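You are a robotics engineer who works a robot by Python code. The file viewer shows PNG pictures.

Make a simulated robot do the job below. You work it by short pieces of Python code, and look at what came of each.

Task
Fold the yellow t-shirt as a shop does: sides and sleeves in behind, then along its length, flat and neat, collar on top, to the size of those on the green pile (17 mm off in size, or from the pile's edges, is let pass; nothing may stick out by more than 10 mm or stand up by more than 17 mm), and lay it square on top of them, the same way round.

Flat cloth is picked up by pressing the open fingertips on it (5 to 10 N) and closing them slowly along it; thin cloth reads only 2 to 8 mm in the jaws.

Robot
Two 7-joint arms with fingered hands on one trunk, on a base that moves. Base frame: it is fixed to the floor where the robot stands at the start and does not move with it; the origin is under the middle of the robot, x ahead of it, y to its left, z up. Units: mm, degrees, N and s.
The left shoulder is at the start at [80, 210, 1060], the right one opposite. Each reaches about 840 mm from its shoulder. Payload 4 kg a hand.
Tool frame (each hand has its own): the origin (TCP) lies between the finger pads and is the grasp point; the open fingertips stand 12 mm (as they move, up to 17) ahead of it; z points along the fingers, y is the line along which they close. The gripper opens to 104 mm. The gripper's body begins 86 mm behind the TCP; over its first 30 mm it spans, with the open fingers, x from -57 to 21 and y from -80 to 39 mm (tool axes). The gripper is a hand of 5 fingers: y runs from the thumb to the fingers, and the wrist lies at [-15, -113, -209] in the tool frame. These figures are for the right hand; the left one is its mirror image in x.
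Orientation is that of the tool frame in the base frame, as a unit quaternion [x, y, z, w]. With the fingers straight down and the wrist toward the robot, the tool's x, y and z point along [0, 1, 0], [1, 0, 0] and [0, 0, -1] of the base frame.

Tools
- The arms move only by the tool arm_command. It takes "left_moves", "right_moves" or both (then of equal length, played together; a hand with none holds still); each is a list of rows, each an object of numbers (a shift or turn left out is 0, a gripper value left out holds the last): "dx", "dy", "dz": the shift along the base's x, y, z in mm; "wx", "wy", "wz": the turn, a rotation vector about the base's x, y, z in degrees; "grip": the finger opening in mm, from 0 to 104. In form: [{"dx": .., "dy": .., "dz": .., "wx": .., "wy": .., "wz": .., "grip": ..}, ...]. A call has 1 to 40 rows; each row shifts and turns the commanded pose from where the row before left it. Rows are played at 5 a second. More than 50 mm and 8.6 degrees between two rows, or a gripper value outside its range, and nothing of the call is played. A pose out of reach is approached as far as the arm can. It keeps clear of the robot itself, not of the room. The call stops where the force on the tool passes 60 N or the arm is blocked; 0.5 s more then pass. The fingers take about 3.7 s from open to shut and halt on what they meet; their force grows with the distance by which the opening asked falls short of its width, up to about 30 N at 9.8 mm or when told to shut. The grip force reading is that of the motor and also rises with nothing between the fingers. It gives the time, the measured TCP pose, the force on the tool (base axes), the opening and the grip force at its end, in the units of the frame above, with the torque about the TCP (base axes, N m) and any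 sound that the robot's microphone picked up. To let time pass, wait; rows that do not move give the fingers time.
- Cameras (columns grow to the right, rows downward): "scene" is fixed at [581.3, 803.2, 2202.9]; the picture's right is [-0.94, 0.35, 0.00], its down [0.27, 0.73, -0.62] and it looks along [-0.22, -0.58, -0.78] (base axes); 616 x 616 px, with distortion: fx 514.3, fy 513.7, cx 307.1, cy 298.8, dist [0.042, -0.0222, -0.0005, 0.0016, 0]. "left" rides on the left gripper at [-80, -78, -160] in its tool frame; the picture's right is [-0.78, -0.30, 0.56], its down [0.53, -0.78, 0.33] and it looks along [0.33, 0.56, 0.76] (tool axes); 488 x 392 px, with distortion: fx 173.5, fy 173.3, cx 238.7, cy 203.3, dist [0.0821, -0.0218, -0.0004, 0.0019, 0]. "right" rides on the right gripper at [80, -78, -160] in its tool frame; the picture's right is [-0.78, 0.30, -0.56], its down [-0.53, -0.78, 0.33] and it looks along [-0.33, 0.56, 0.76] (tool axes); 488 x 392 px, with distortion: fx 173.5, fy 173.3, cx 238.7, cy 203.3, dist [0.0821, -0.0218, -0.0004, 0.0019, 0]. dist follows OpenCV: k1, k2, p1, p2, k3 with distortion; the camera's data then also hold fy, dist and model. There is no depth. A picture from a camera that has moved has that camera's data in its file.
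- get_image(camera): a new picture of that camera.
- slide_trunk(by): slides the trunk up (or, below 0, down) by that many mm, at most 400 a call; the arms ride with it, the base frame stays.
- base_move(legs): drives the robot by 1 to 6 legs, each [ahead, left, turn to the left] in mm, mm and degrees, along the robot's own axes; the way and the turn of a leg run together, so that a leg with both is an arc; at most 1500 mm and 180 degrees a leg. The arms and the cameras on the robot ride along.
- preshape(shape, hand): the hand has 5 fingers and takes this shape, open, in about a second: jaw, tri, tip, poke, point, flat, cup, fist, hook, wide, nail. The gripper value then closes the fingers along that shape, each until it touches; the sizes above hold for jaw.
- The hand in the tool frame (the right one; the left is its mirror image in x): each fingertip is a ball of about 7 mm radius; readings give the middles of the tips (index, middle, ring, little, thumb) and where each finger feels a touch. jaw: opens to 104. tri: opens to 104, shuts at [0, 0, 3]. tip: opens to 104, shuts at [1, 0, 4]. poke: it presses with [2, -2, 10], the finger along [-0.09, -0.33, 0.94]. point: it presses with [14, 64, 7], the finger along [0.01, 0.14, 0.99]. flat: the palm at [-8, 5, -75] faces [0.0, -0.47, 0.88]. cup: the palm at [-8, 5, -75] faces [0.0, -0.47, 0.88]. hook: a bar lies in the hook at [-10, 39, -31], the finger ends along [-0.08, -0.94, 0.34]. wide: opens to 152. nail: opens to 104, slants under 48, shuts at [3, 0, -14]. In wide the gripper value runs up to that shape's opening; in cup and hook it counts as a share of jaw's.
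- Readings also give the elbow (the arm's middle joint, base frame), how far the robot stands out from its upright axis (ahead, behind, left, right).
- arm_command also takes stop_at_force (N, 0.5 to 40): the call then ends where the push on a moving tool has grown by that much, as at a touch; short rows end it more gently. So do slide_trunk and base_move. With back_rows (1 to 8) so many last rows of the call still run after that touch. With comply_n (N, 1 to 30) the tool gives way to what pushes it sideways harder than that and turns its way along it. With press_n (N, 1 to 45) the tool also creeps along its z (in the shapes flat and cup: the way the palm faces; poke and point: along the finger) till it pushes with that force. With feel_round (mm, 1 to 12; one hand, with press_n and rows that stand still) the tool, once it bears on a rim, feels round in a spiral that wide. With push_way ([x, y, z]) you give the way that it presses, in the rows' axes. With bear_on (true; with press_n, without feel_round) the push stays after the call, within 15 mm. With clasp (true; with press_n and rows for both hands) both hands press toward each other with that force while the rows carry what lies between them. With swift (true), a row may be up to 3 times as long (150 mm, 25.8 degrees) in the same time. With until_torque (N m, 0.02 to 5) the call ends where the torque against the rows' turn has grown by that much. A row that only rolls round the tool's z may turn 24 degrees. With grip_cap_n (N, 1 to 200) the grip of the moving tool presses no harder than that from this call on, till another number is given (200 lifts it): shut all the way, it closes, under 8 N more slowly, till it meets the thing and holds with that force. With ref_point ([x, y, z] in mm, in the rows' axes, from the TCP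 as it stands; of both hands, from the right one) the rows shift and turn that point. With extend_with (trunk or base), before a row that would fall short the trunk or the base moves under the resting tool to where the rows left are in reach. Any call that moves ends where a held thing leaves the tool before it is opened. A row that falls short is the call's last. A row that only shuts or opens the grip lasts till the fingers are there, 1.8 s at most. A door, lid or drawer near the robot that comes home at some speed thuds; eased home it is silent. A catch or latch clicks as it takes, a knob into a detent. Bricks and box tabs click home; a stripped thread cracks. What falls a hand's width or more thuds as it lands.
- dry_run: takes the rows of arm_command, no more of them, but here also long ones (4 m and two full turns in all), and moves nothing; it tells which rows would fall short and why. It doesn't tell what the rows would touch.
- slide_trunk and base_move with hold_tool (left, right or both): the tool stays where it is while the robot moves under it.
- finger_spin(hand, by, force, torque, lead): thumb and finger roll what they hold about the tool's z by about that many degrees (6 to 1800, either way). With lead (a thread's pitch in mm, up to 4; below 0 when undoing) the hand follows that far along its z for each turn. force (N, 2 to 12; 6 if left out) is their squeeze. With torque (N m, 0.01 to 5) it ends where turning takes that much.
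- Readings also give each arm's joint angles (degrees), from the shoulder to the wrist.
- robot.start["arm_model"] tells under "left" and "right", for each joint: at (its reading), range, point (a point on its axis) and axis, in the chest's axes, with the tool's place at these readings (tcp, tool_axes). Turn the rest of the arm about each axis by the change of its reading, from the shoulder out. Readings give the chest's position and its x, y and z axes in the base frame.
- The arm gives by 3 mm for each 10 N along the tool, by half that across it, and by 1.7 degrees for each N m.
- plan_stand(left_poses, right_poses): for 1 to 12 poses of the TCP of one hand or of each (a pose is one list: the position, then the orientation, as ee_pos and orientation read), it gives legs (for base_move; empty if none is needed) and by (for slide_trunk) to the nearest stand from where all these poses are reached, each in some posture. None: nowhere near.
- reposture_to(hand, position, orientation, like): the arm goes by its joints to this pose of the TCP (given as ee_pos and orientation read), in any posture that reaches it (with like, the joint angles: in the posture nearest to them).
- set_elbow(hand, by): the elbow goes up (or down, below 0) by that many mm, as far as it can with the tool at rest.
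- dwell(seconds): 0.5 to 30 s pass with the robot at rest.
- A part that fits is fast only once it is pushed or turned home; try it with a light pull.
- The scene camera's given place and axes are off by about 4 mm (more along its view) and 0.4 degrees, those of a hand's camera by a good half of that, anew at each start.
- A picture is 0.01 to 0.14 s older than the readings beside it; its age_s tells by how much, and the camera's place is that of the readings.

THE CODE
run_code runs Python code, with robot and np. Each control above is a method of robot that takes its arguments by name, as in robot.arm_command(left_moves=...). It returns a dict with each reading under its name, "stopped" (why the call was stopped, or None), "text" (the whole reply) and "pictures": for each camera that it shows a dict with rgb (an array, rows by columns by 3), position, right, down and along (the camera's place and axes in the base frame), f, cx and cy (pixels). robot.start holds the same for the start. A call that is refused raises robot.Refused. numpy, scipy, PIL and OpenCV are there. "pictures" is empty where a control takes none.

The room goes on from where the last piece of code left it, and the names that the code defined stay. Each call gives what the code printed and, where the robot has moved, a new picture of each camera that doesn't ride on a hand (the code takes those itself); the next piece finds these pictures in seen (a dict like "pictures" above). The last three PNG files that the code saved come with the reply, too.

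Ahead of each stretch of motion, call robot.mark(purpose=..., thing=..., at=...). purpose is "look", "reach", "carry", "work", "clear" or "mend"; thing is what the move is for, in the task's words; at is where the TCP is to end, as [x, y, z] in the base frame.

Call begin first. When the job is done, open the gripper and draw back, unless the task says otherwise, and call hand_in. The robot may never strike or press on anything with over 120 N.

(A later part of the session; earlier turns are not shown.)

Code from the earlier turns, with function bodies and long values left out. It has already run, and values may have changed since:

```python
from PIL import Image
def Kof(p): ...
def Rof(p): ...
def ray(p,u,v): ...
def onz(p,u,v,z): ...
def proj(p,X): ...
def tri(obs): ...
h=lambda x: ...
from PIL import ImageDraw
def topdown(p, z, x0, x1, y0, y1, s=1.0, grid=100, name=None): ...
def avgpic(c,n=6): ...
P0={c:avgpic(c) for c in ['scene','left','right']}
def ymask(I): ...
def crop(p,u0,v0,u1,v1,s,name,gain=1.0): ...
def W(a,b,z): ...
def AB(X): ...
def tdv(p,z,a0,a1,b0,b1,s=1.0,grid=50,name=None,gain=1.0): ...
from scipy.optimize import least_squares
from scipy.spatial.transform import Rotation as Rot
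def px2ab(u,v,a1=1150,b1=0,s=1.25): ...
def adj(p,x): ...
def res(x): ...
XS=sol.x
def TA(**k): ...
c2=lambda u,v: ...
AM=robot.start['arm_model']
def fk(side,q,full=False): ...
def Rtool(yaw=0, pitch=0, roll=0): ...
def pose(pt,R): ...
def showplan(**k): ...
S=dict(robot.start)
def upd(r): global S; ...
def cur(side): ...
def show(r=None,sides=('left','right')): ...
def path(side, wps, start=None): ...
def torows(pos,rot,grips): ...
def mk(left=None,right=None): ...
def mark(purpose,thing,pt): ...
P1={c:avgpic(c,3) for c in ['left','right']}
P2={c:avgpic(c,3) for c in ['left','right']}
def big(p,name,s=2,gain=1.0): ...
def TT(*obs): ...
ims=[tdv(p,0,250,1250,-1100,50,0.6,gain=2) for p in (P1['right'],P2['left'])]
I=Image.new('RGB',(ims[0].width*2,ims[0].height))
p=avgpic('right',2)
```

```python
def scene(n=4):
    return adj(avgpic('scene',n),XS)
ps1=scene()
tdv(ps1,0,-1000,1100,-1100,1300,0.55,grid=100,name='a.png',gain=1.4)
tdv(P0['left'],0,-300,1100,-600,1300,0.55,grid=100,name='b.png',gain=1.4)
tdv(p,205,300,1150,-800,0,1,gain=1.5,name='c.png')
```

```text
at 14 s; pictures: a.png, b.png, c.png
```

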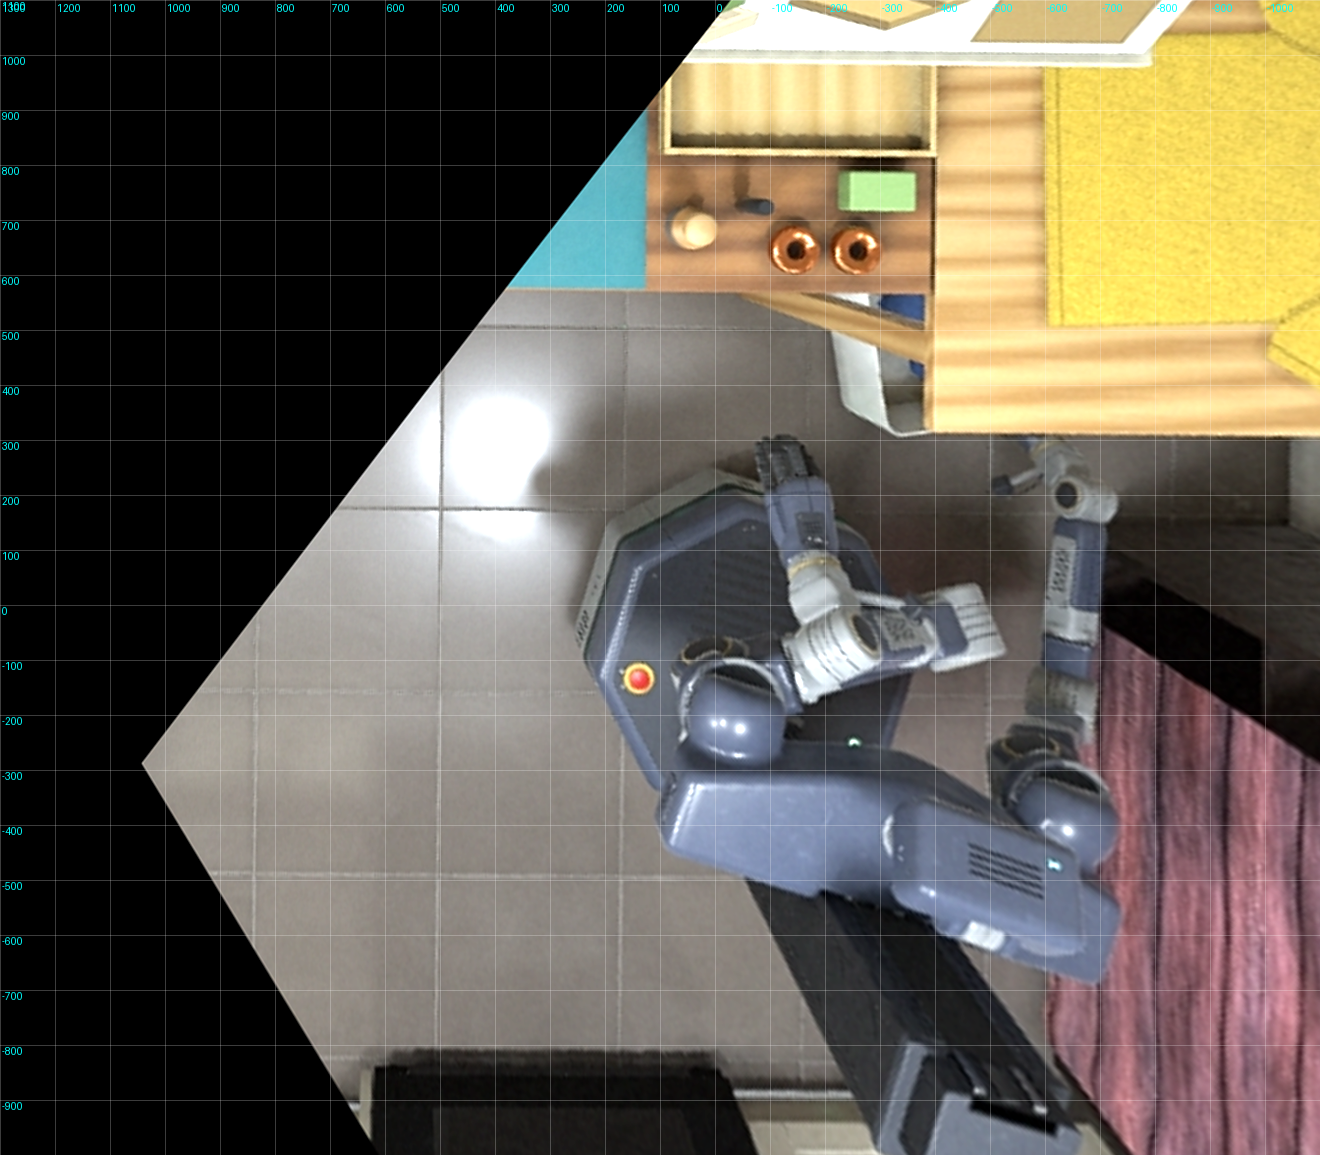

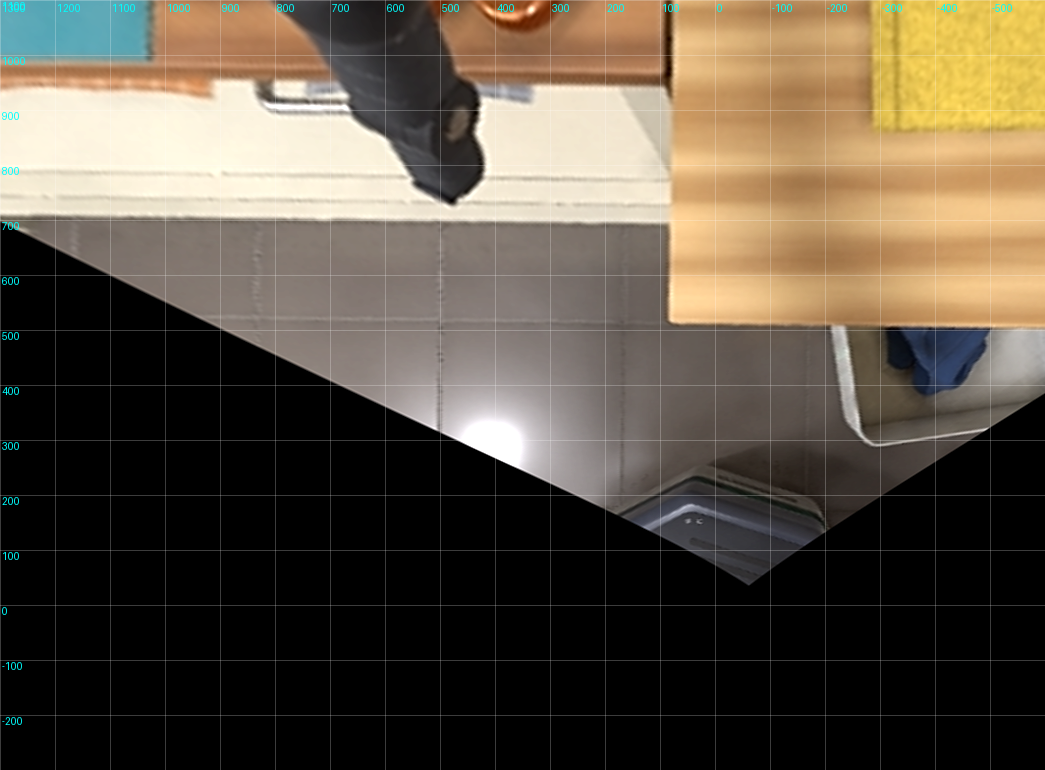

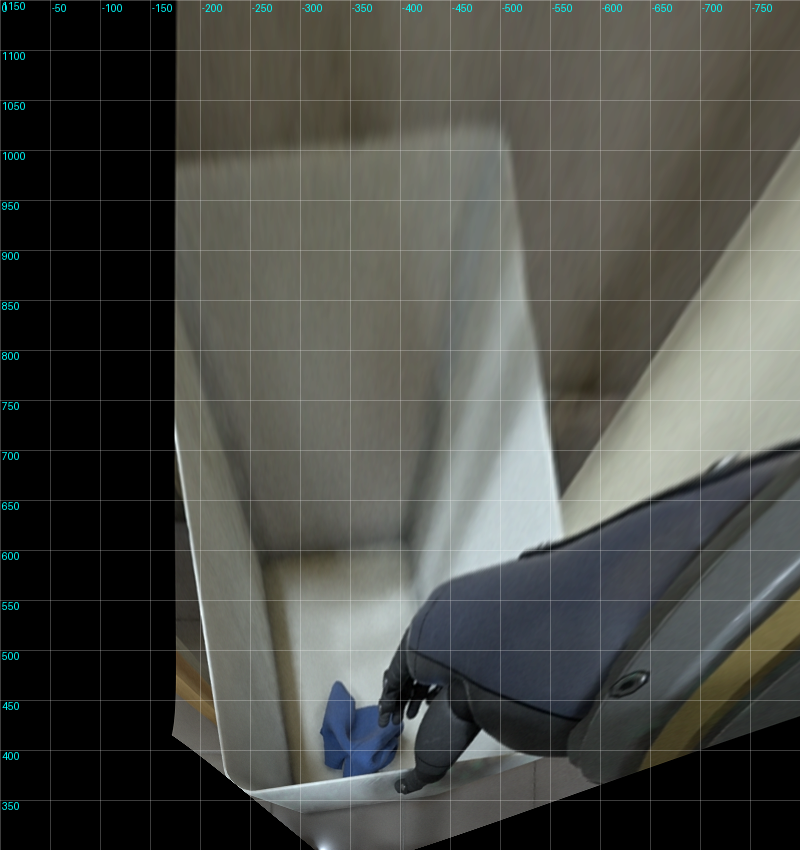

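```python
ang=np.radians(8); ax=np.array([np.cos(ang),np.sin(ang),0]); lf=np.array([-np.sin(ang),np.cos(ang),0])
WC=np.array([379,-415,178.])
GL=WC+115*lf; GR=WC-100*lf
k=mk(left=[(9,GL+[-5,110,200],Rtool(8),60),(4,GL+[0,0,75],None),(3,GL,None)],right=[(3,WC+[5,-5,0],Rtool(8),60),(6,GR,None),(7,GR,None)])
print(robot.dry_run(**k)['text'])
import matplotlib; matplotlib.use('Agg'); import matplotlib.pyplot as plt
def R2(d): d=np.radians(d); return np.array([[np.cos(d),-np.sin(d)],[np.sin(d),np.cos(d)]])
def binpoly(c,an): return np.array(c)+np.array([[0,189],[630,189],[630,-189],[0,-189],[0,189]])@R2(an).T
def octo(c,an): return np.array(c)+270*np.array([[np.cos(t),np.sin(t)] for t in np.radians(an+22.5+45*np.arange(9))])
def room():
    plt.figure(figsize=(10,10))
    for P_ in ([[555,-40],[600,-40],[600,-82],[555,-82],[555,-40]],[[165,-1020],[165,-595],[-820,-595]],[[-770,-595],[-770,900]],[[655,900],[655,-20],[1080,-20],[1080,-1020]]):
        P_=np.array(P_); plt.plot(-P_[:,1],P_[:,0],'k')
    t=np.linspace(0,6.3,40); plt.plot(750+120*np.cos(t),750+120*np.sin(t),'k'); plt.axis('equal'); plt.grid()
def dr(P_,c): plt.plot(-P_[:,1],P_[:,0],c,lw=.7)
room()
b0=np.array([-1,3.]);h0=-17.4; rel=R2(-h0)@(WC[:2]-b0); print(rel)
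b1=np.array([-440,140.]);h1=-28
for t in np.linspace(0,1,6):
    b=b0+(b1-b0)*t; hh=h0+(h1-h0)*t; dr(octo(b,hh),'b'); dr(binpoly(b+R2(hh)@rel,hh+25.4),'g')
for t in np.linspace(0,1,5):
    r_=rel+(np.array([320,0])-rel)*t; dr(binpoly(b1+R2(h1)@r_,h1+25.4*(1-t)),'r')
for hh in np.linspace(h1,35,6): dr(binpoly(b1+R2(hh)@[320,0],hh),'m')
plt.savefig('a.png',dpi=90)
```

```text
left_moves 16 max step 49.5 0.9
right_moves 16 max step 22.0 0.9
every row is in reach
left fingertips at the last pose, as now bent (base frame): [[492.0, -158.0, 175.0], [486.0, -143.0, 174.0], [479.0, -127.0, 178.0], [470.0, -115.0, 197.0], [384.0, -204.0, 176.0]]
right fingertips at the last pose, as now bent (base frame): [[566.0, -347.0, 174.0], [573.0, -363.0, 174.0], [581.0, -377.0, 178.0], [589.0, -391.0, 191.0], [495.0, -388.0, 175.0]]
Traceback (most recent call last):
  File "code16", line 7, in <module>
    import matplotlib; matplotlib.use('Agg'); import matplotlib.pyplot as plt
    ^^^^^^^^^^^^^^^^^
ModuleNotFoundError: No module named 'matplotlib'
at 14 s; pictures: scene
```

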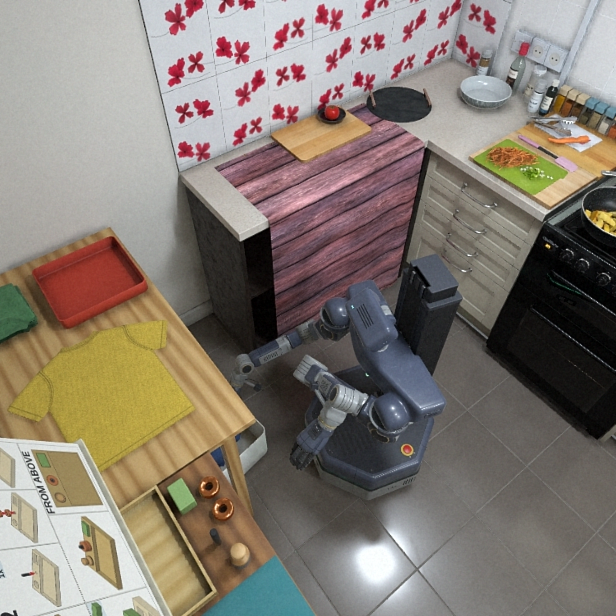

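```python
def R2(d): d=np.radians(d); return np.array([[np.cos(d),-np.sin(d)],[np.sin(d),np.cos(d)]])
def binpoly(c,an): return np.array(c)+np.array([[0,189],[630,189],[630,-189],[0,-189],[0,189]])@R2(an).T
def octo(c,an): return np.array(c)+270*np.array([[np.cos(t),np.sin(t)] for t in np.radians(an+22.5+45*np.arange(9))])
def room():
    global MI,MD
    MI=Image.new('RGB',(1100,1000),'white'); MD=ImageDraw.Draw(MI)
    for P_ in ([[555,-40],[600,-40],[600,-82],[555,-82],[555,-40]],[[165,-1020],[165,-595],[-820,-595]],[[-770,-595],[-770,900]],[[655,900],[655,-20],[1080,-20],[1080,-1020]]): dr(np.array(P_),'black')
    t=np.linspace(0,6.3,40); dr(np.c_[750+120*np.cos(t),-750+120*np.sin(t)],'black')
def dr(P_,c): MD.line([((1100-q[1])/2,(1100-q[0])/2) for q in P_],fill=c)
def arcM(turn):
    t=np.radians(turn)
    return np.eye(2) if abs(t)<1e-6 else np.array([[np.sin(t),-(1-np.cos(t))],[1-np.cos(t),np.sin(t)]])/t
def legto(b0,h0,b1,h1):
    v=np.linalg.solve(arcM(h1-h0),R2(-h0)@(np.array(b1,float)-b0)); return [round(float(v[0]),1),round(float(v[1]),1),round(float(h1-h0),1)]
def legpose(b0,h0,leg,t): return np.array(b0)+R2(h0)@arcM(leg[2]*t)@(np.array(leg[:2])*t), h0+leg[2]*t
def base():
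    x,y,hd=S['robot x, y, heading']; return AB([x,y,0])[:2],hd-17.6
room()
b0,h0=base(); rel=R2(-h0)@(WC[:2]-b0); print(rel)
b1=np.array([-440,160.]);h1=-28; leg=legto(b0,h0,b1,h1); print(leg)
for t in np.linspace(0,1,7):
    b,hh=legpose(b0,h0,leg,t); dr(octo(b,hh),'blue'); dr(binpoly(b+R2(hh)@rel,hh+25.4),'green')
for t in np.linspace(0,1,5):
    r_=rel+(np.array([325,0])-rel)*t; dr(binpoly(b1+R2(h1)@r_,h1+25.4*(1-t)),'red')
for hh in np.linspace(h1,25,6): dr(binpoly(b1+R2(hh)@[325,0],hh),'magenta')
MI.save('a.png')
```

```text
[ 488.05062172 -285.08128995]
[-465.8, -24.4, -10.6]
at 14 s; pictures: a.png
```

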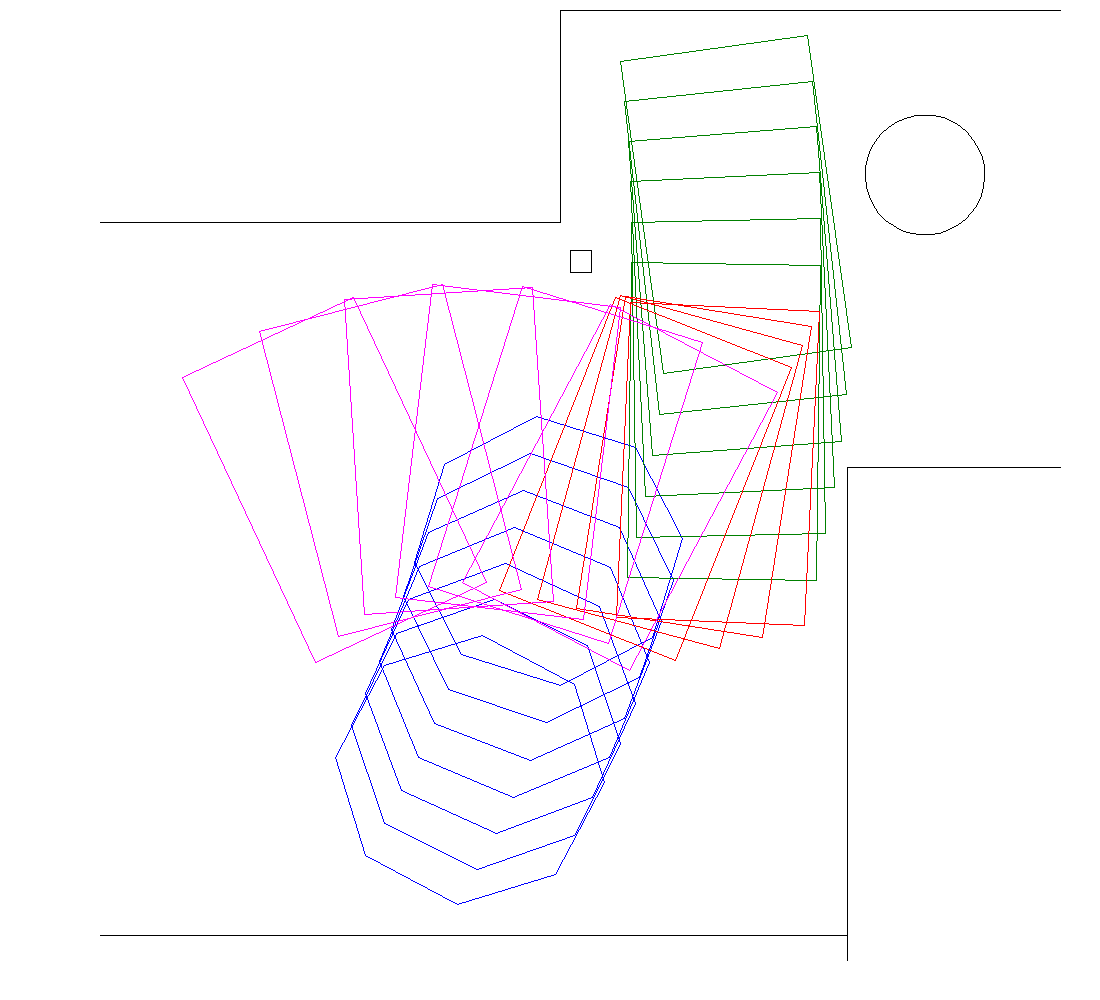

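```python
k=mk(left=[(10,GL+[-5,110,200],Rtool(8),56),(4,GL+[0,0,75],None),(3,GL,None)],right=[(3,WC+[8,-8,0],Rtool(8),56),(6,GR,None),(8,GR,None)])
mark('reach','laundry bin that is in the way',GL)
show(robot.arm_command(**k))
print(S.get('left_touch'),S.get('right_touch'))
Q={c:avgpic(c,2) for c in('left','right')}
big(Q['left'],'a.png',2,1.4);big(Q['right'],'b.png',2,1.4)
```

```text
left_moves 17 max step 48.5 0.8
right_moves 17 max step 21.1 0.9
stopped: None t 18.3
left tcp [ 363.  -302.   177.9] z_ax [-0. -0. -1.] y_ax [ 0.99  0.14 -0.  ] F [-0.7 -1.1 -2.6] open 55.4 gf 0.1 elbow [110. -44. 458.] q [-75.9, 49.7, 54.9, 35.0, -79.0, -66.3, 85.8]
right tcp [ 393.3 -514.2  178.3] z_ax [ 0. -0. -1.] y_ax [0.99 0.14 0.  ] F [-0.6 -0.8  2.7] open 55.4 gf 0.1 elbow [  10. -425.  437.] q [67.7, 42.7, -74.7, 60.5, 68.4, -49.1, -46.8]
base [-1.  3.] -17.4 chest z 660.4
None [None, None, None, None, [-0.4, -33.0, 3.1]]
at 18 s; pictures: scene, a.png, b.png
```

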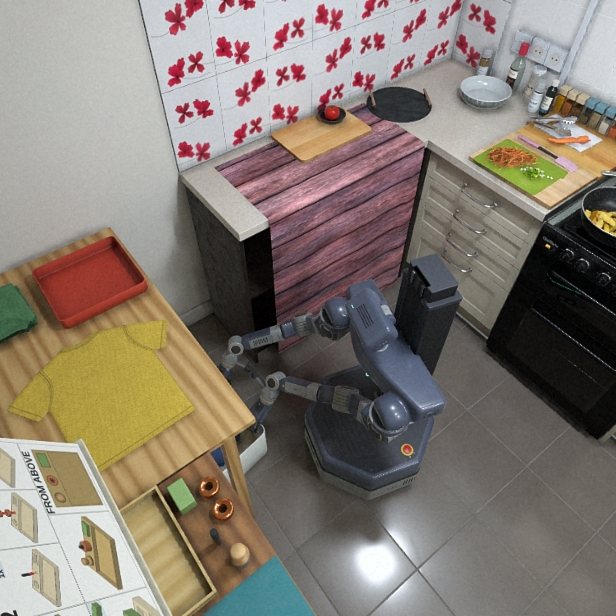

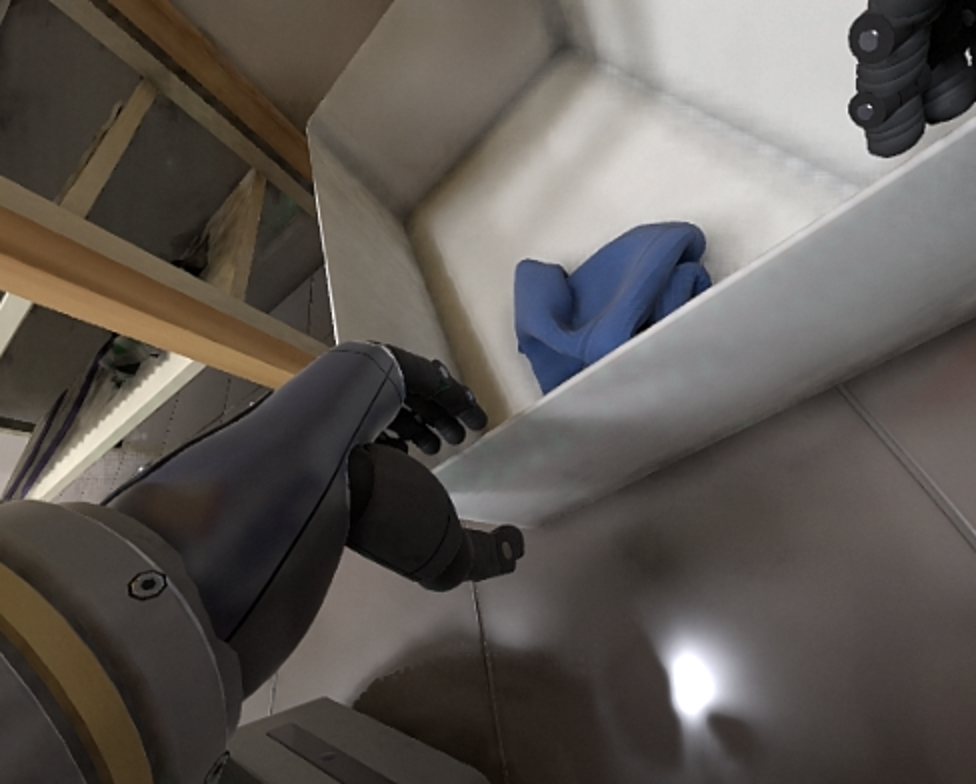

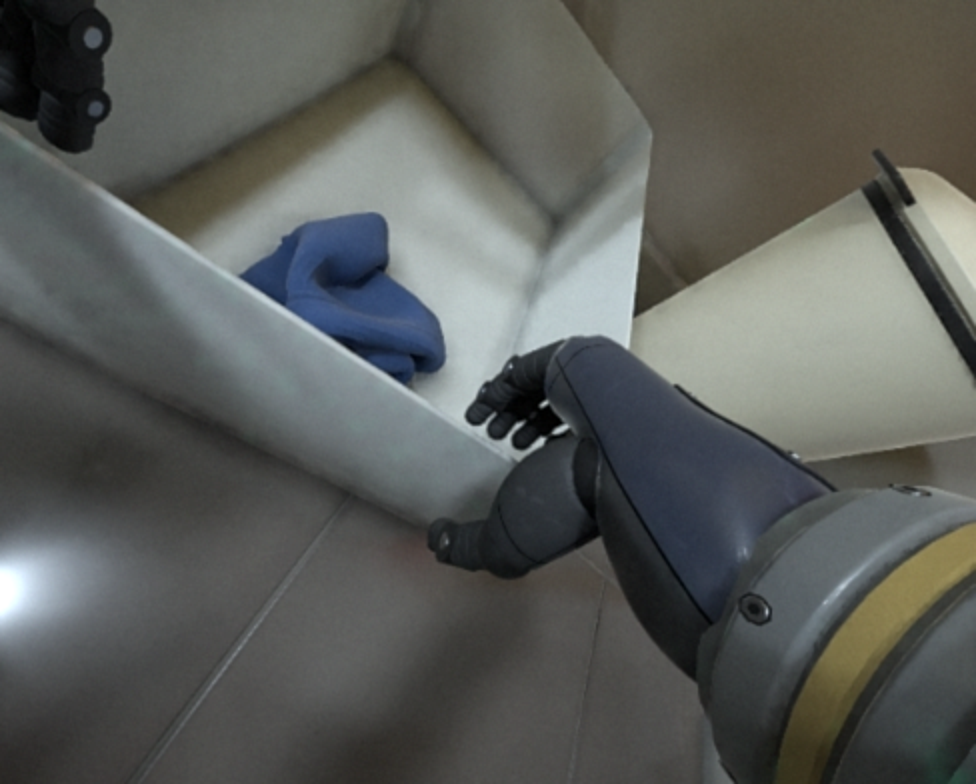

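```python
def upd(r):
    global S
    if 'left_ee_pos' in r: S.pop('left_touch',None); S.pop('right_touch',None)
    for k,v in r.items():
        if k!='pictures': S[k]=v
    return r
mark('reach','laundry bin that is in the way',GL)
show(robot.arm_command(left_moves=[{'grip':0},{},{}],right_moves=[{'grip':0},{},{}],grip_cap_n=15))
print(S.get('left_touch'),S.get('right_touch'),S['left_fingertips'],S['right_fingertips'])
```

```text
stopped: None t 21.7
left tcp [ 362.9 -302.2  177.4] z_ax [-0. -0. -1.] y_ax [ 0.99  0.13 -0.  ] F [-1.1 -1.9 -2.4] open 5.4 gf 14.9 elbow [110. -44. 458.] q [-75.9, 49.7, 54.9, 35.0, -79.0, -66.2, 85.7]
right tcp [ 393.5 -513.9  177.7] z_ax [ 0. -0. -1.] y_ax [0.99 0.14 0.  ] F [-0.7 -0.3  2.3] open 4.0 gf 15.1 elbow [  10. -425.  437.] q [67.6, 42.7, -74.8, 60.4, 68.4, -49.1, -46.7]
base [-1.  3.] -17.4 chest z 660.4
[[-4.6, 2.7, 3.1], [11.0, 2.1, 2.5], [27.4, 3.0, 1.3], [41.3, 3.4, -13.0], [-0.5, -2.1, 2.6]] [[4.8, 3.4, 2.8], [-11.0, 3.3, 2.9], [-28.5, 3.9, -0.3], [-42.8, 4.1, -12.1], [-0.9, 0.1, 1.9]] [[-5.1, 7.9, 2.4], [11.1, 9.2, 2.9], [27.4, 8.1, -0.1], [42.1, 8.4, -11.5], [0.1, -5.8, 2.4]] [[4.5, 9.2, 2.8], [-11.4, 10.4, 2.6], [-27.7, 9.2, 0.0], [-43.1, 8.1, -12.1], [0.2, -4.8, 2.4]]
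at 22 s; pictures: scene
```

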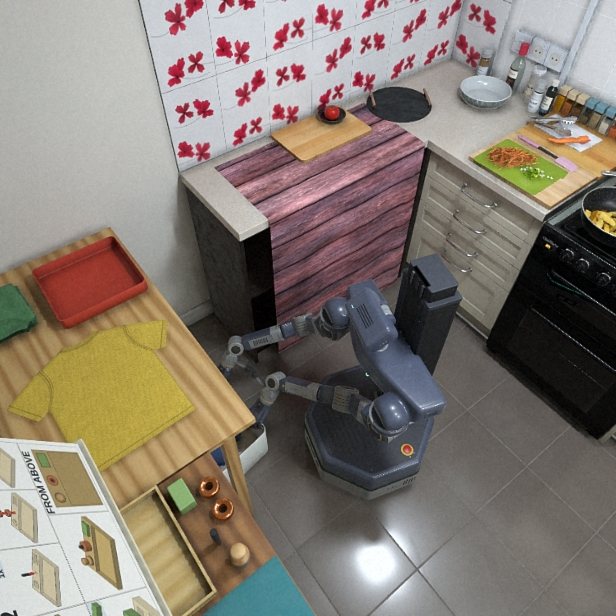

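```python
BIN_GRASP0=(cur('left'),cur('right'),base())
b0,h0=base(); leg=legto(b0,h0,(-440,160),-28)
pe=np.array([-440,160])+R2(-28)@R2(-h0)@(cur('right')[0][:2]-b0)
mark('carry','laundry bin that is in the way',(*pe,178))
r=robot.base_move(legs=[leg]); show(r); print(r['text'][:300])
```

```text
stopped: None t 24.6
left tcp [-143.9 -200.9  177.6] z_ax [-0.01  0.   -1.  ] y_ax [ 1.   -0.05 -0.01] F [ 0.6 -0.9 -1. ] open 3.6 gf 15.0 elbow [-346.   98.  458.] q [-75.9, 49.7, 54.9, 35.0, -79.0, -66.2, 85.7]
right tcp [-152.2 -415.   177.5] z_ax [-0. -0. -1.] y_ax [ 1.   -0.04 -0.  ] F [-1.3 -1.6  1.5] open 3.2 gf 14.5 elbow [-512. -258.  437.] q [67.5, 42.8, -74.7, 60.3, 68.5, -49.1, -46.8]
base [-448.  162.] -28.0 chest z 660.5
time: 24.6
left_ee_pos: [-76.4, -235.0, 177.6]
left_orientation: [0.609, 0.793, -0.002, -0.002]
left_wrist_force: [0.8, -0.7, -1.0]
left_moment: [0.15, -0.14, -0.25]
left_opening: 3.6
left_finger_force: 15.0
left_shape: jaw
left_fingertips: [[-5.8, 7.4, 2.6], [9.8, 7.6, 3.9], [27.4, 8.1, -0.1], [42.
at 25 s; pictures: scene
```

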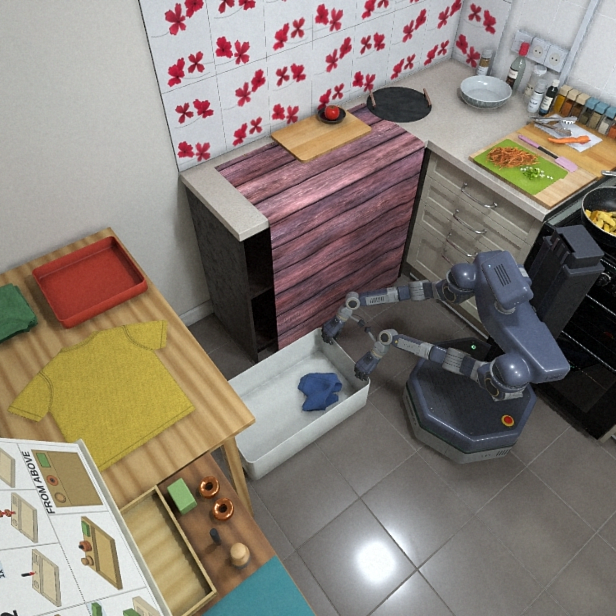

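```python
def rigid_rows(c0,c1,dyaw,n):
    k={}
    for s in('left','right'):
        p0,R0=cur(s); pos=[];rs=[]
        for i in range(n+1):
            u=i/n; u=0.4*u+0.6*(3*u*u-2*u**3)
            q=np.array(c0)+(np.array(c1)-c0)*u+R2(dyaw*u)@(p0[:2]-c0); pos.append([*q,p0[2]]); rs.append(Rot.from_euler('z',dyaw*u,degrees=True).as_matrix()@R0)
        k[s+'_moves']=torows(np.array(pos),Rot.from_matrix(np.array(rs)),[None]*(n+1))
    return k
b1,h1=base(); c0=b1+R2(h1)@rel; c1=b1+R2(h1)@[325,0]
k=rigid_rows(c0,c1,-25.4,12)
d=robot.dry_run(**k)['text']; print(d)
if d.startswith('every'):
    mark('carry','laundry bin that is in the way',(*(c1+R2(h1)@[0,-100]),178))
    show(robot.arm_command(**k))
    ps=scene(2); tdv(ps,205,-600,800,-700,700,0.7,grid=100,name='a.png')
```

```text
every row is in reach
left fingertips at the last pose, as now bent (base frame): [[-127.0, 69.0, 175.0], [-124.0, 85.0, 174.0], [-121.0, 101.0, 178.0], [-118.0, 116.0, 189.0], [-140.0, 76.0, 176.0]]
right fingertips at the last pose, as now bent (base frame): [[-161.0, -132.0, 175.0], [-163.0, -148.0, 175.0], [-167.0, -163.0, 178.0], [-170.0, -180.0, 190.0], [-176.0, -134.0, 176.0]]
stopped: None t 27.5
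left tcp [-104.7  113.6  177.6] z_ax [-0.01 -0.   -1.  ] y_ax [ 0.88 -0.47 -0.01] F [-0.7 -0.4 -1.7] open 4.0 gf 14.9 elbow [-219.  480.  419.] q [-84.0, -33.2, 28.9, 109.8, -18.5, -62.2, 67.8]
right tcp [-203.8  -77.   177.7] z_ax [ 0.   -0.01 -1.  ] y_ax [ 0.89 -0.46  0.  ] F [-2.2 -2.1  0.5] open 4.3 gf 15.1 elbow [-551. -218.  415.] q [84.2, 32.1, -147.0, 108.3, -19.2, -67.2, 73.9]
base [-449.  162.] -27.9 chest z 660.3
at 28 s; pictures: scene, a.png
```

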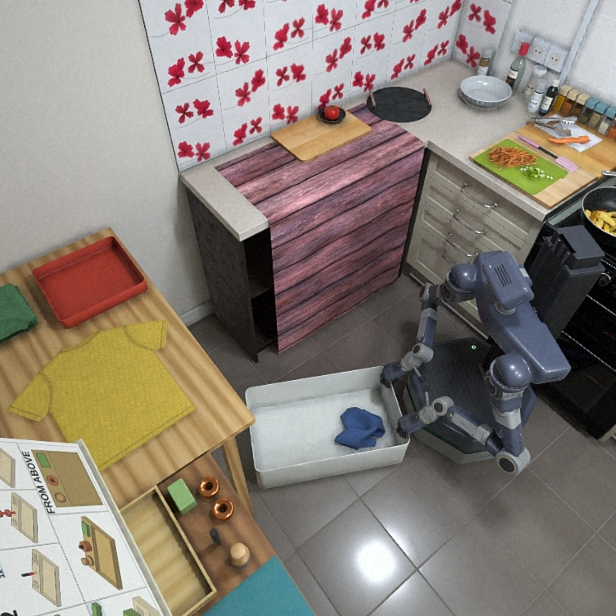

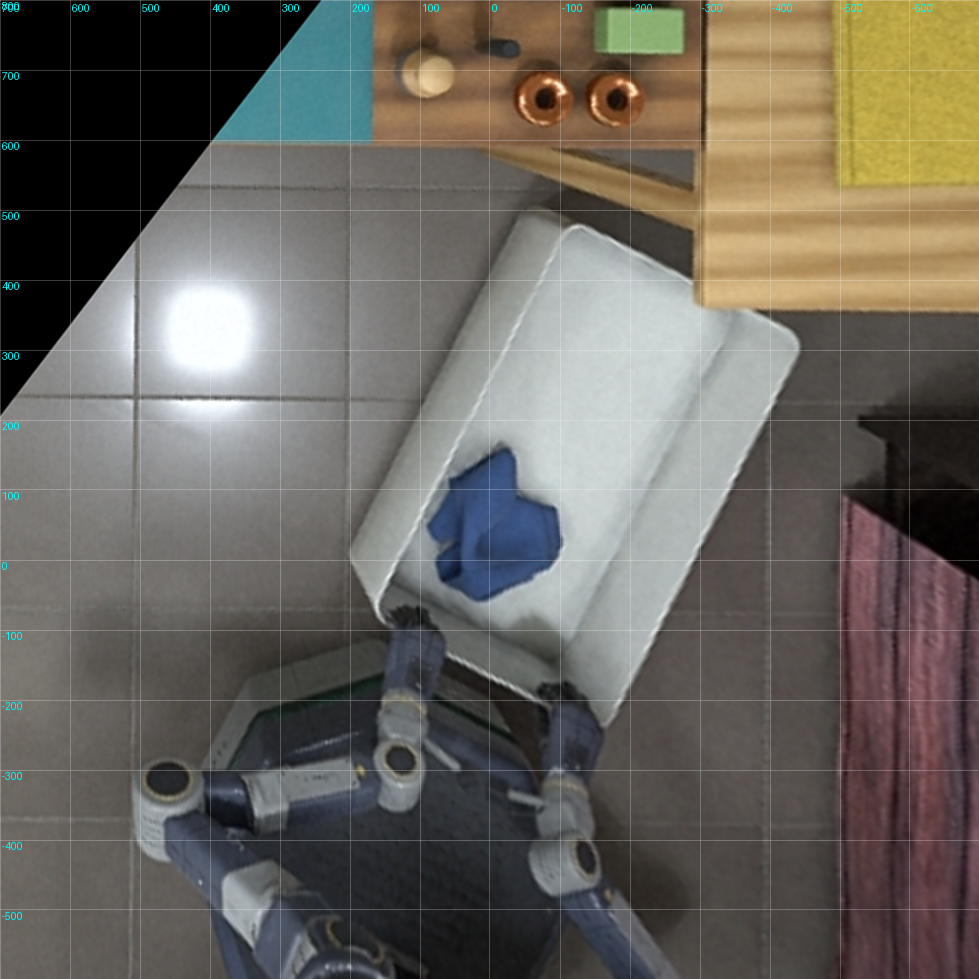

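```python
b1,h1=base()
mark('carry','laundry bin that is in the way',(*(b1+R2(28)@[325,-100]),178))
show(robot.base_move(legs=[[0,0,28-h1]]))
BIN_PARK=(cur('left'),cur('right'),base())
```

```text
stopped: None t 30.4
left tcp [-209.4  413.9  177.7] z_ax [-0.   -0.01 -1.  ] y_ax [ 0.89  0.45 -0.  ] F [ 3.1  0.6 -0.7] open 4.0 gf 15.3 elbow [-575.  530.  419.] q [-84.1, -33.1, 29.1, 109.7, -18.5, -62.2, 67.6]
right tcp [-112.9  222.1  178. ] z_ax [ 0.   -0.01 -1.  ] y_ax [ 0.89  0.46 -0.  ] F [-0.7 -3.6  0.9] open 2.9 gf 14.8 elbow [-196. -141.  415.] q [84.3, 32.1, -146.9, 108.5, -18.7, -67.5, 73.5]
base [-449.  159.] 26.8 chest z 660.3
at 30 s; pictures: scene
```

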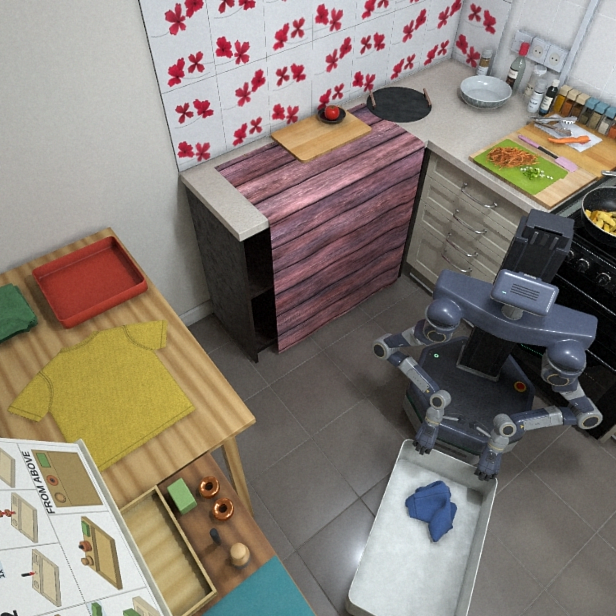

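```python
def chestT(b,hd,zc):
    Rc=Rot.from_euler('z',hd+17.6,degrees=True).as_matrix(); return W(b[0],b[1],zc),Rc
def ik(side,pt,R,b,hd,zc,q0=None,elbow_w=0.02):
    pc,Rc=chestT(b,hd,zc); tp=Rc.T@(W(*pt)-pc); tR=Rc.T@R
    lo,hi=np.array(AM[side]['range']).T
    sg=1 if side=='right' else -1
    qn=np.array([45,60,-75*sg,85,65*sg,-75,-10*sg],float)
    if q0 is None: q0=qn
    def res(q):
        T,Rt=fk(side,q); m=np.abs(q-(lo+hi)/2)/((hi-lo)/2)
        return np.r_[(T-tp),np.degrees(Rot.from_matrix(Rt@tR.T).as_rotvec())*3,elbow_w*(q-qn),3*np.maximum(m-.8,0)*5]
    s=least_squares(res,np.clip(q0,lo+1,hi-1),bounds=(lo,hi),max_nfev=60)
    T,Rt,pts,_=fk(side,s.x,True)
    return s.x,np.linalg.norm(T-tp),np.linalg.norm(s.fun[3:6])/3,AB(Rc@pts[3]+pc)
def ikshow(side,pt,R,b,hd,zc):
    q,e,er,el=ik(side,pt,R,b,hd,zc); print(side[0],pt,'q',q.round(),'err',round(e,1),round(er,1),'elbow',el.round()); return q
for b,zc in [((280,-310),1200),((170,-290),1200)]:
    print(b,zc)
    for pt in [(630,-180,846),(700,-180,920),(770,-180,850),(930,-180,846)]: ikshow('left',pt,Rtool(0),b,0,zc)
    for pt in [(565,-455,846),(700,-455,980),(835,-455,850),(1005,-450,846)]: ikshow('right',pt,Rtool(0),b,0,zc)
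```

```text
(280, -310) 1200
l (630, -180, 846) q [-90.  76. 128. 128. -18. -51. -67.] err 0.1 0.0 elbow [ 340. -393. 1140.]
l (700, -180, 920) q [-79.  33.  76. 123. -28. -90. -16.] err 0.1 0.0 elbow [ 368. -258.  945.]
l (770, -180, 850) q [-64.  25.  65. 104. -19. -77.  -8.] err 0.0 0.0 elbow [ 392. -213.  924.]
l (930, -180, 846) q [-35.  50.  53.  64. -30. -62. -14.] err 0.0 0.0 elbow [ 531. -239.  999.]
r (565, -455, 846) q [  69.   59. -141.  137.   -4.  -84.   89.] err 0.1 0.1 elbow [ 440. -770. 1059.]
r (700, -455, 980) q [ 51.  70. -83. 126.  43. -94.  66.] err 0.0 0.0 elbow [ 521. -749. 1097.]
r (835, -455, 850) q [ 39.  45. -74.  90.  20. -73.  40.] err 0.0 0.0 elbow [ 505. -665.  984.]
r (1005, -450, 846) q [ 12.  68. -73.  37.  46. -49.  30.] err 0.0 0.0 elbow [ 623. -597. 1085.]
(170, -290) 1200
l (630, -180, 846) q [-83.  34.  86. 109. -27. -71. -14.] err 0.0 0.0 elbow [ 247. -246.  950.]
l (700, -180, 920) q [-54.  41.  55.  99. -30. -84. -13.] err 0.1 0.0 elbow [ 345. -241.  967.]
l (770, -180, 850) q [-45.  43.  55.  78. -28. -67. -11.] err 0.0 0.0 elbow [ 376. -229.  973.]
l (930, -180, 846) q [-14.  73.  66.  11. -67. -41.   5.] err 0.3 0.1 elbow [ 520. -164. 1108.]
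r (565, -455, 846) q [  79.   38. -112.  123.    9.  -78.   47.] err 0.0 0.0 elbow [ 265. -690.  969.]
r (700, -455, 980) q [ 41.  60. -66. 103.  36. -91.  43.] err 0.0 0.0 elbow [ 428. -682. 1046.]
r (835, -455, 850) q [ 27.  60. -71.  61.  35. -59.  35.] err 0.0 0.0 elbow [ 467. -630. 1044.]
r (1005, -450, 846) q [ -2.  74. -74.   2.  67. -29.   9.] err 35.2 9.7 elbow [ 535. -507. 1114.]
at 30 s; pictures: none, as the robot has not moved
```

```python
def ik(side,pt,R,b,hd,zc,q0=None,elbow_w=0.02):
    pc,Rc=chestT(b,hd,zc); tp=Rc.T@(W(*pt)-pc); tR=Rc.T@R
    lo,hi=np.array(AM[side]['range']).T
    qn=np.array([45,60,-75,85,45,-70,20],float)
    if q0 is None: q0=qn
    def res(q):
        T,Rt=fk(side,q); m=np.abs(q-(lo+hi)/2)/((hi-lo)/2)
        return np.r_[(T-tp),np.degrees(Rot.from_matrix(Rt@tR.T).as_rotvec())*3,elbow_w*(q-qn),3*np.maximum(m-.8,0)*5]
    s=least_squares(res,np.clip(q0,lo+1,hi-1),bounds=(lo,hi),max_nfev=60)
    T,Rt,pts,_=fk(side,s.x,True)
    return s.x,np.linalg.norm(T-tp),np.linalg.norm(s.fun[3:6])/3,AB(Rc@pts[3]+pc)
for b,zc in [((280,-340),1200),((260,-320),1160),((170,-290),1200)]:
    print(b,zc)
    for pt in [(630,-180,846),(700,-180,920),(770,-180,850),(930,-180,846)]: ikshow('left',pt,Rtool(0),b,0,zc)
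    for pt in [(565,-455,846),(700,-455,980),(835,-455,850),(1005,-450,846)]: ikshow('right',pt,Rtool(0),b,0,zc)
```

```text
(280, -340) 1200
l (630, -180, 846) q [  78.   50. -124.  130.    6.  -78.   65.] err 0.0 0.0 elbow [ 392.  105. 1015.]
l (700, -180, 920) q [ 59.  46. -88. 125.  23. -92.  49.] err 0.0 0.0 elbow [452.  66. 992.]
l (770, -180, 850) q [ 54.  42. -87. 105.  18. -76.  44.] err 0.0 0.0 elbow [458.  45. 977.]
l (930, -180, 846) q [ 28.  59. -73.  65.  33. -60.  38.] err 0.0 0.0 elbow [ 571.    8. 1040.]
r (565, -455, 846) q [  55.   56. -136.  135.   -2.  -92.   95.] err 0.1 0.0 elbow [ 491. -768. 1044.]
r (700, -455, 980) q [ 43.  75. -85. 125.  44. -93.  75.] err 0.0 0.0 elbow [ 555. -762. 1124.]
r (835, -455, 850) q [ 35.  49. -78.  89.  21. -73.  49.] err 0.0 0.0 elbow [ 529. -694. 1002.]
r (1005, -450, 846) q [  8.  68. -71.  35.  43. -50.  33.] err 0.0 0.0 elbow [ 628. -607. 1084.]
(260, -320) 1160
l (630, -180, 846) q [  66.   44. -107.  130.   12.  -90.   59.] err 0.0 0.0 elbow [407.  94. 950.]
l (700, -180, 920) q [ 48.  64. -83. 122.  36. -93.  62.] err 0.0 0.0 elbow [ 501.  104. 1025.]
l (770, -180, 850) q [ 44.  49. -80. 104.  23. -82.  47.] err 0.0 0.0 elbow [485.  61. 961.]
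l (930, -180, 846) q [ 23.  65. -71.  62.  37. -63.  38.] err 0.0 0.0 elbow [ 577.   14. 1027.]
r (565, -455, 846) q [  66.   53. -125.  140.    5.  -93.   77.] err 0.1 0.0 elbow [ 421. -762.  991.]
r (700, -455, 980) q [ 46.  81. -78. 122.  53. -93.  69.] err 0.0 0.0 elbow [ 529. -754. 1110.]
r (835, -455, 850) q [ 35.  56. -75.  88.  29. -75.  45.] err 0.0 0.0 elbow [ 525. -686.  987.]
r (1005, -450, 846) q [  8.  73. -68.  31.  48. -52.  26.] err 0.0 0.0 elbow [ 617. -587. 1067.]
(170, -290) 1200
l (630, -180, 846) q [ 48.  39. -90. 109.  11. -82.  52.] err 0.0 0.0 elbow [358.  74. 966.]
l (700, -180, 920) q [ 35.  56. -75.  99.  27. -85.  51.] err 0.0 0.0 elbow [ 438.   76. 1027.]
l (770, -180, 850) q [ 28.  54. -75.  78.  26. -68.  47.] err 0.0 0.0 elbow [ 451.   51. 1022.]
l (930, -180, 846) q [ -3.  73. -67.  11.  52. -43.  20.] err 0.3 0.1 elbow [ 533.  -77. 1108.]
r (565, -455, 846) q [  75.   45. -113.  123.   12.  -76.   55.] err 0.0 0.0 elbow [ 287. -715.  995.]
r (700, -455, 980) q [ 43.  63. -70. 103.  39. -89.  45.] err 0.0 0.0 elbow [ 430. -692. 1060.]
r (835, -455, 850) q [ 27.  61. -72.  61.  36. -58.  36.] err 0.0 0.0 elbow [ 469. -633. 1049.]
r (1005, -450, 846) q [ -2.  74. -64.   2.  57. -29.   9.] err 35.2 9.7 elbow [ 534. -506. 1111.]
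at 30 s; pictures: none, as the robot has not moved
```

```python
b1,h1=base()
def relpt(x,y,z,b=None,h=None):
    if b is None: b,h=base()
    return np.array([*(np.array(b)+R2(h)@[x,y]),z])
mark('clear','laundry bin that is in the way',relpt(325,-100,718))
show(robot.arm_command(left_moves=[{'grip':36}],right_moves=[{'grip':36}],grip_cap_n=200))
show(robot.slide_trunk(by=400)); show(robot.slide_trunk(by=140))
b1,h1=base()
pl=relpt(375,145,1010); pr=relpt(345,-130,1010)
ql=ikshow('left',pl,Rtool(h1),b1,h1,1200); qr=ikshow('right',pr,Rtool(h1),b1,h1,1200)
```

```text
stopped: None t 32.0
left tcp [-208.9  413.6  177.6] z_ax [-0.   -0.01 -1.  ] y_ax [ 0.89  0.45 -0.  ] F [ 1.1 -0.8 -0.3] open 35.6 gf 0.0 elbow [-575.  530.  418.] q [-84.1, -33.0, 29.2, 109.7, -18.4, -62.3, 67.5]
right tcp [-112.6  222.1  177.5] z_ax [ 0. -0. -1.] y_ax [ 0.89  0.46 -0.  ] F [ 1.4 -1.   1.2] open 35.3 gf 0.1 elbow [-196. -141.  415.] q [84.3, 32.1, -147.0, 108.3, -18.9, -67.4, 73.8]
base [-449.  159.] 26.8 chest z 660.3
stopped: None t 37.4
left tcp [-209.1  414.3  577.3] z_ax [-0.   -0.01 -1.  ] y_ax [ 0.89  0.45 -0.  ] F [ 2.  -1.  -1.7] open 36.0 gf 0.1 elbow [-575.  531.  818.] q [-84.1, -33.2, 29.1, 109.8, -18.3, -62.3, 67.5]
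right tcp [-112.2  222.1  577.6] z_ax [ 0. -0. -1.] y_ax [ 0.89  0.46 -0.  ] F [ 0.1 -0.9 -0.2] open 35.3 gf 0.1 elbow [-196. -141.  815.] q [84.2, 32.2, -146.9, 108.5, -18.8, -67.5, 73.8]
base [-449.  159.] 26.8 chest z 1059.7
stopped: None t 39.7
left tcp [-208.7  413.8  716.9] z_ax [-0.   -0.01 -1.  ] y_ax [ 0.89  0.45 -0.  ] F [ 0.1  0.9 -1.3] open 36.0 gf 0.0 elbow [-575.  530.  959.] q [-84.0, -33.0, 29.0, 109.5, -18.5, -62.1, 67.6]
right tcp [-112.5  222.8  717.1] z_ax [ 0. -0. -1.] y_ax [ 0.89  0.46 -0.  ] F [-0.7 -0.3 -0.2] open 35.3 gf 0.0 elbow [-197. -141.  955.] q [84.3, 32.0, -147.1, 108.2, -19.0, -67.4, 73.9]
base [-449.  159.] 26.8 chest z 1200.6
l [-179.5291849   457.05075174 1010.        ] q [ 51.  85. -82. 135.  56. -93.  79.] err 0.0 0.0 elbow [-433.  678. 1173.]
r [ -82.31543576  198.06332544 1010.        ] q [ 48.  92. -84. 140.  59. -94.  90.] err 0.1 0.0 elbow [ -13. -118. 1208.]
at 40 s; pictures: scene
```

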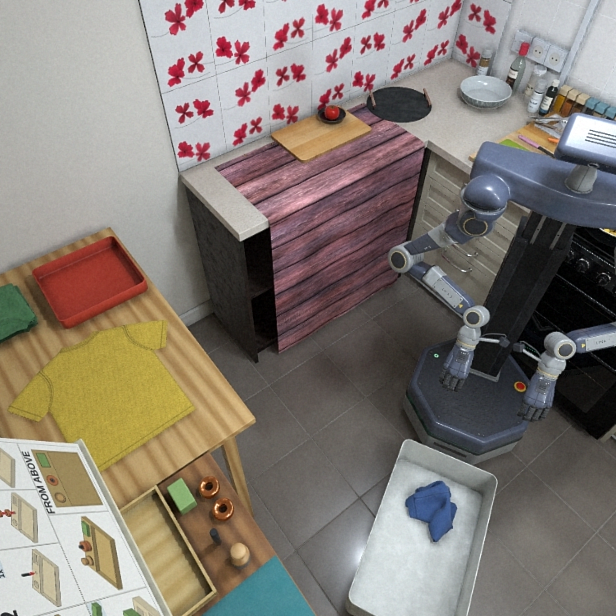

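```python
pl=relpt(385,145,960); pr=relpt(365,-130,960)
ql=ikshow('left',pl,Rtool(h1),b1,h1,1200); qr=ikshow('right',pr,Rtool(h1),b1,h1,1200)
def repost(side,pt,R,q):
    P_=pose(pt,R); return robot.reposture_to(hand=side,position=P_[:3],orientation=P_[3:],like=[float(x) for x in q])
mark('reach','yellow t-shirt',pl)
show(repost('left',pl,Rtool(h1),ql),['left'])
mark('reach','yellow t-shirt',pr)
show(repost('right',pr,Rtool(h1),qr),['right'])
room(); dr(binpoly(relpt(325,0,0)[:2],h1),'red')
b0,h0=base(); wp=[((-270,-190),5),((270,-325),0)]; legs=[]
for b_,h_ in wp:
    leg=legto(b0,h0,b_,h_); legs.append(leg)
    for t in np.linspace(0,1,7): dr(octo(*legpose(b0,h0,leg,t)),'blue')
    b0,h0=np.array(b_,float),h_
MI.save('a.png'); print(legs)
```

```text
l [-170.60332671  461.55952714  960.        ] q [ 53.  69. -91. 133.  38. -94.  72.] err 0.0 0.0 elbow [-447.  662. 1094.]
r [-64.46371939 207.08087626 960.        ] q [ 50.  75. -94. 136.  39. -94.  82.] err 0.0 0.0 elbow [ -27. -124. 1123.]
stopped: None t 45.4
left tcp [-170.9  461.6  960.3] z_ax [ 0.  0. -1.] y_ax [0.89 0.45 0.  ] F [ 1.  -0.3  0.1] open 36.0 gf 0.1 elbow [-444.  659. 1079.] q [53.3, 66.1, -90.0, 134.5, 35.9, -96.4, 71.0]
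base [-449.  159.] 26.8 chest z 1200.4
stopped: None t 48.1
right tcp [-64.6 207.1 960. ] z_ax [-0. -0. -1.] y_ax [ 0.89  0.45 -0.  ] F [ 1.4 -1.1  1.1] open 35.3 gf 0.1 elbow [ -26. -119. 1106.] q [49.8, 71.2, -93.3, 137.3, 37.7, -97.3, 80.6]
base [-449.  159.] 26.8 chest z 1200.8
[[77.0, -386.5, -21.8], [533.8, -158.5, -5.0]]
at 48 s; pictures: scene, a.png
```

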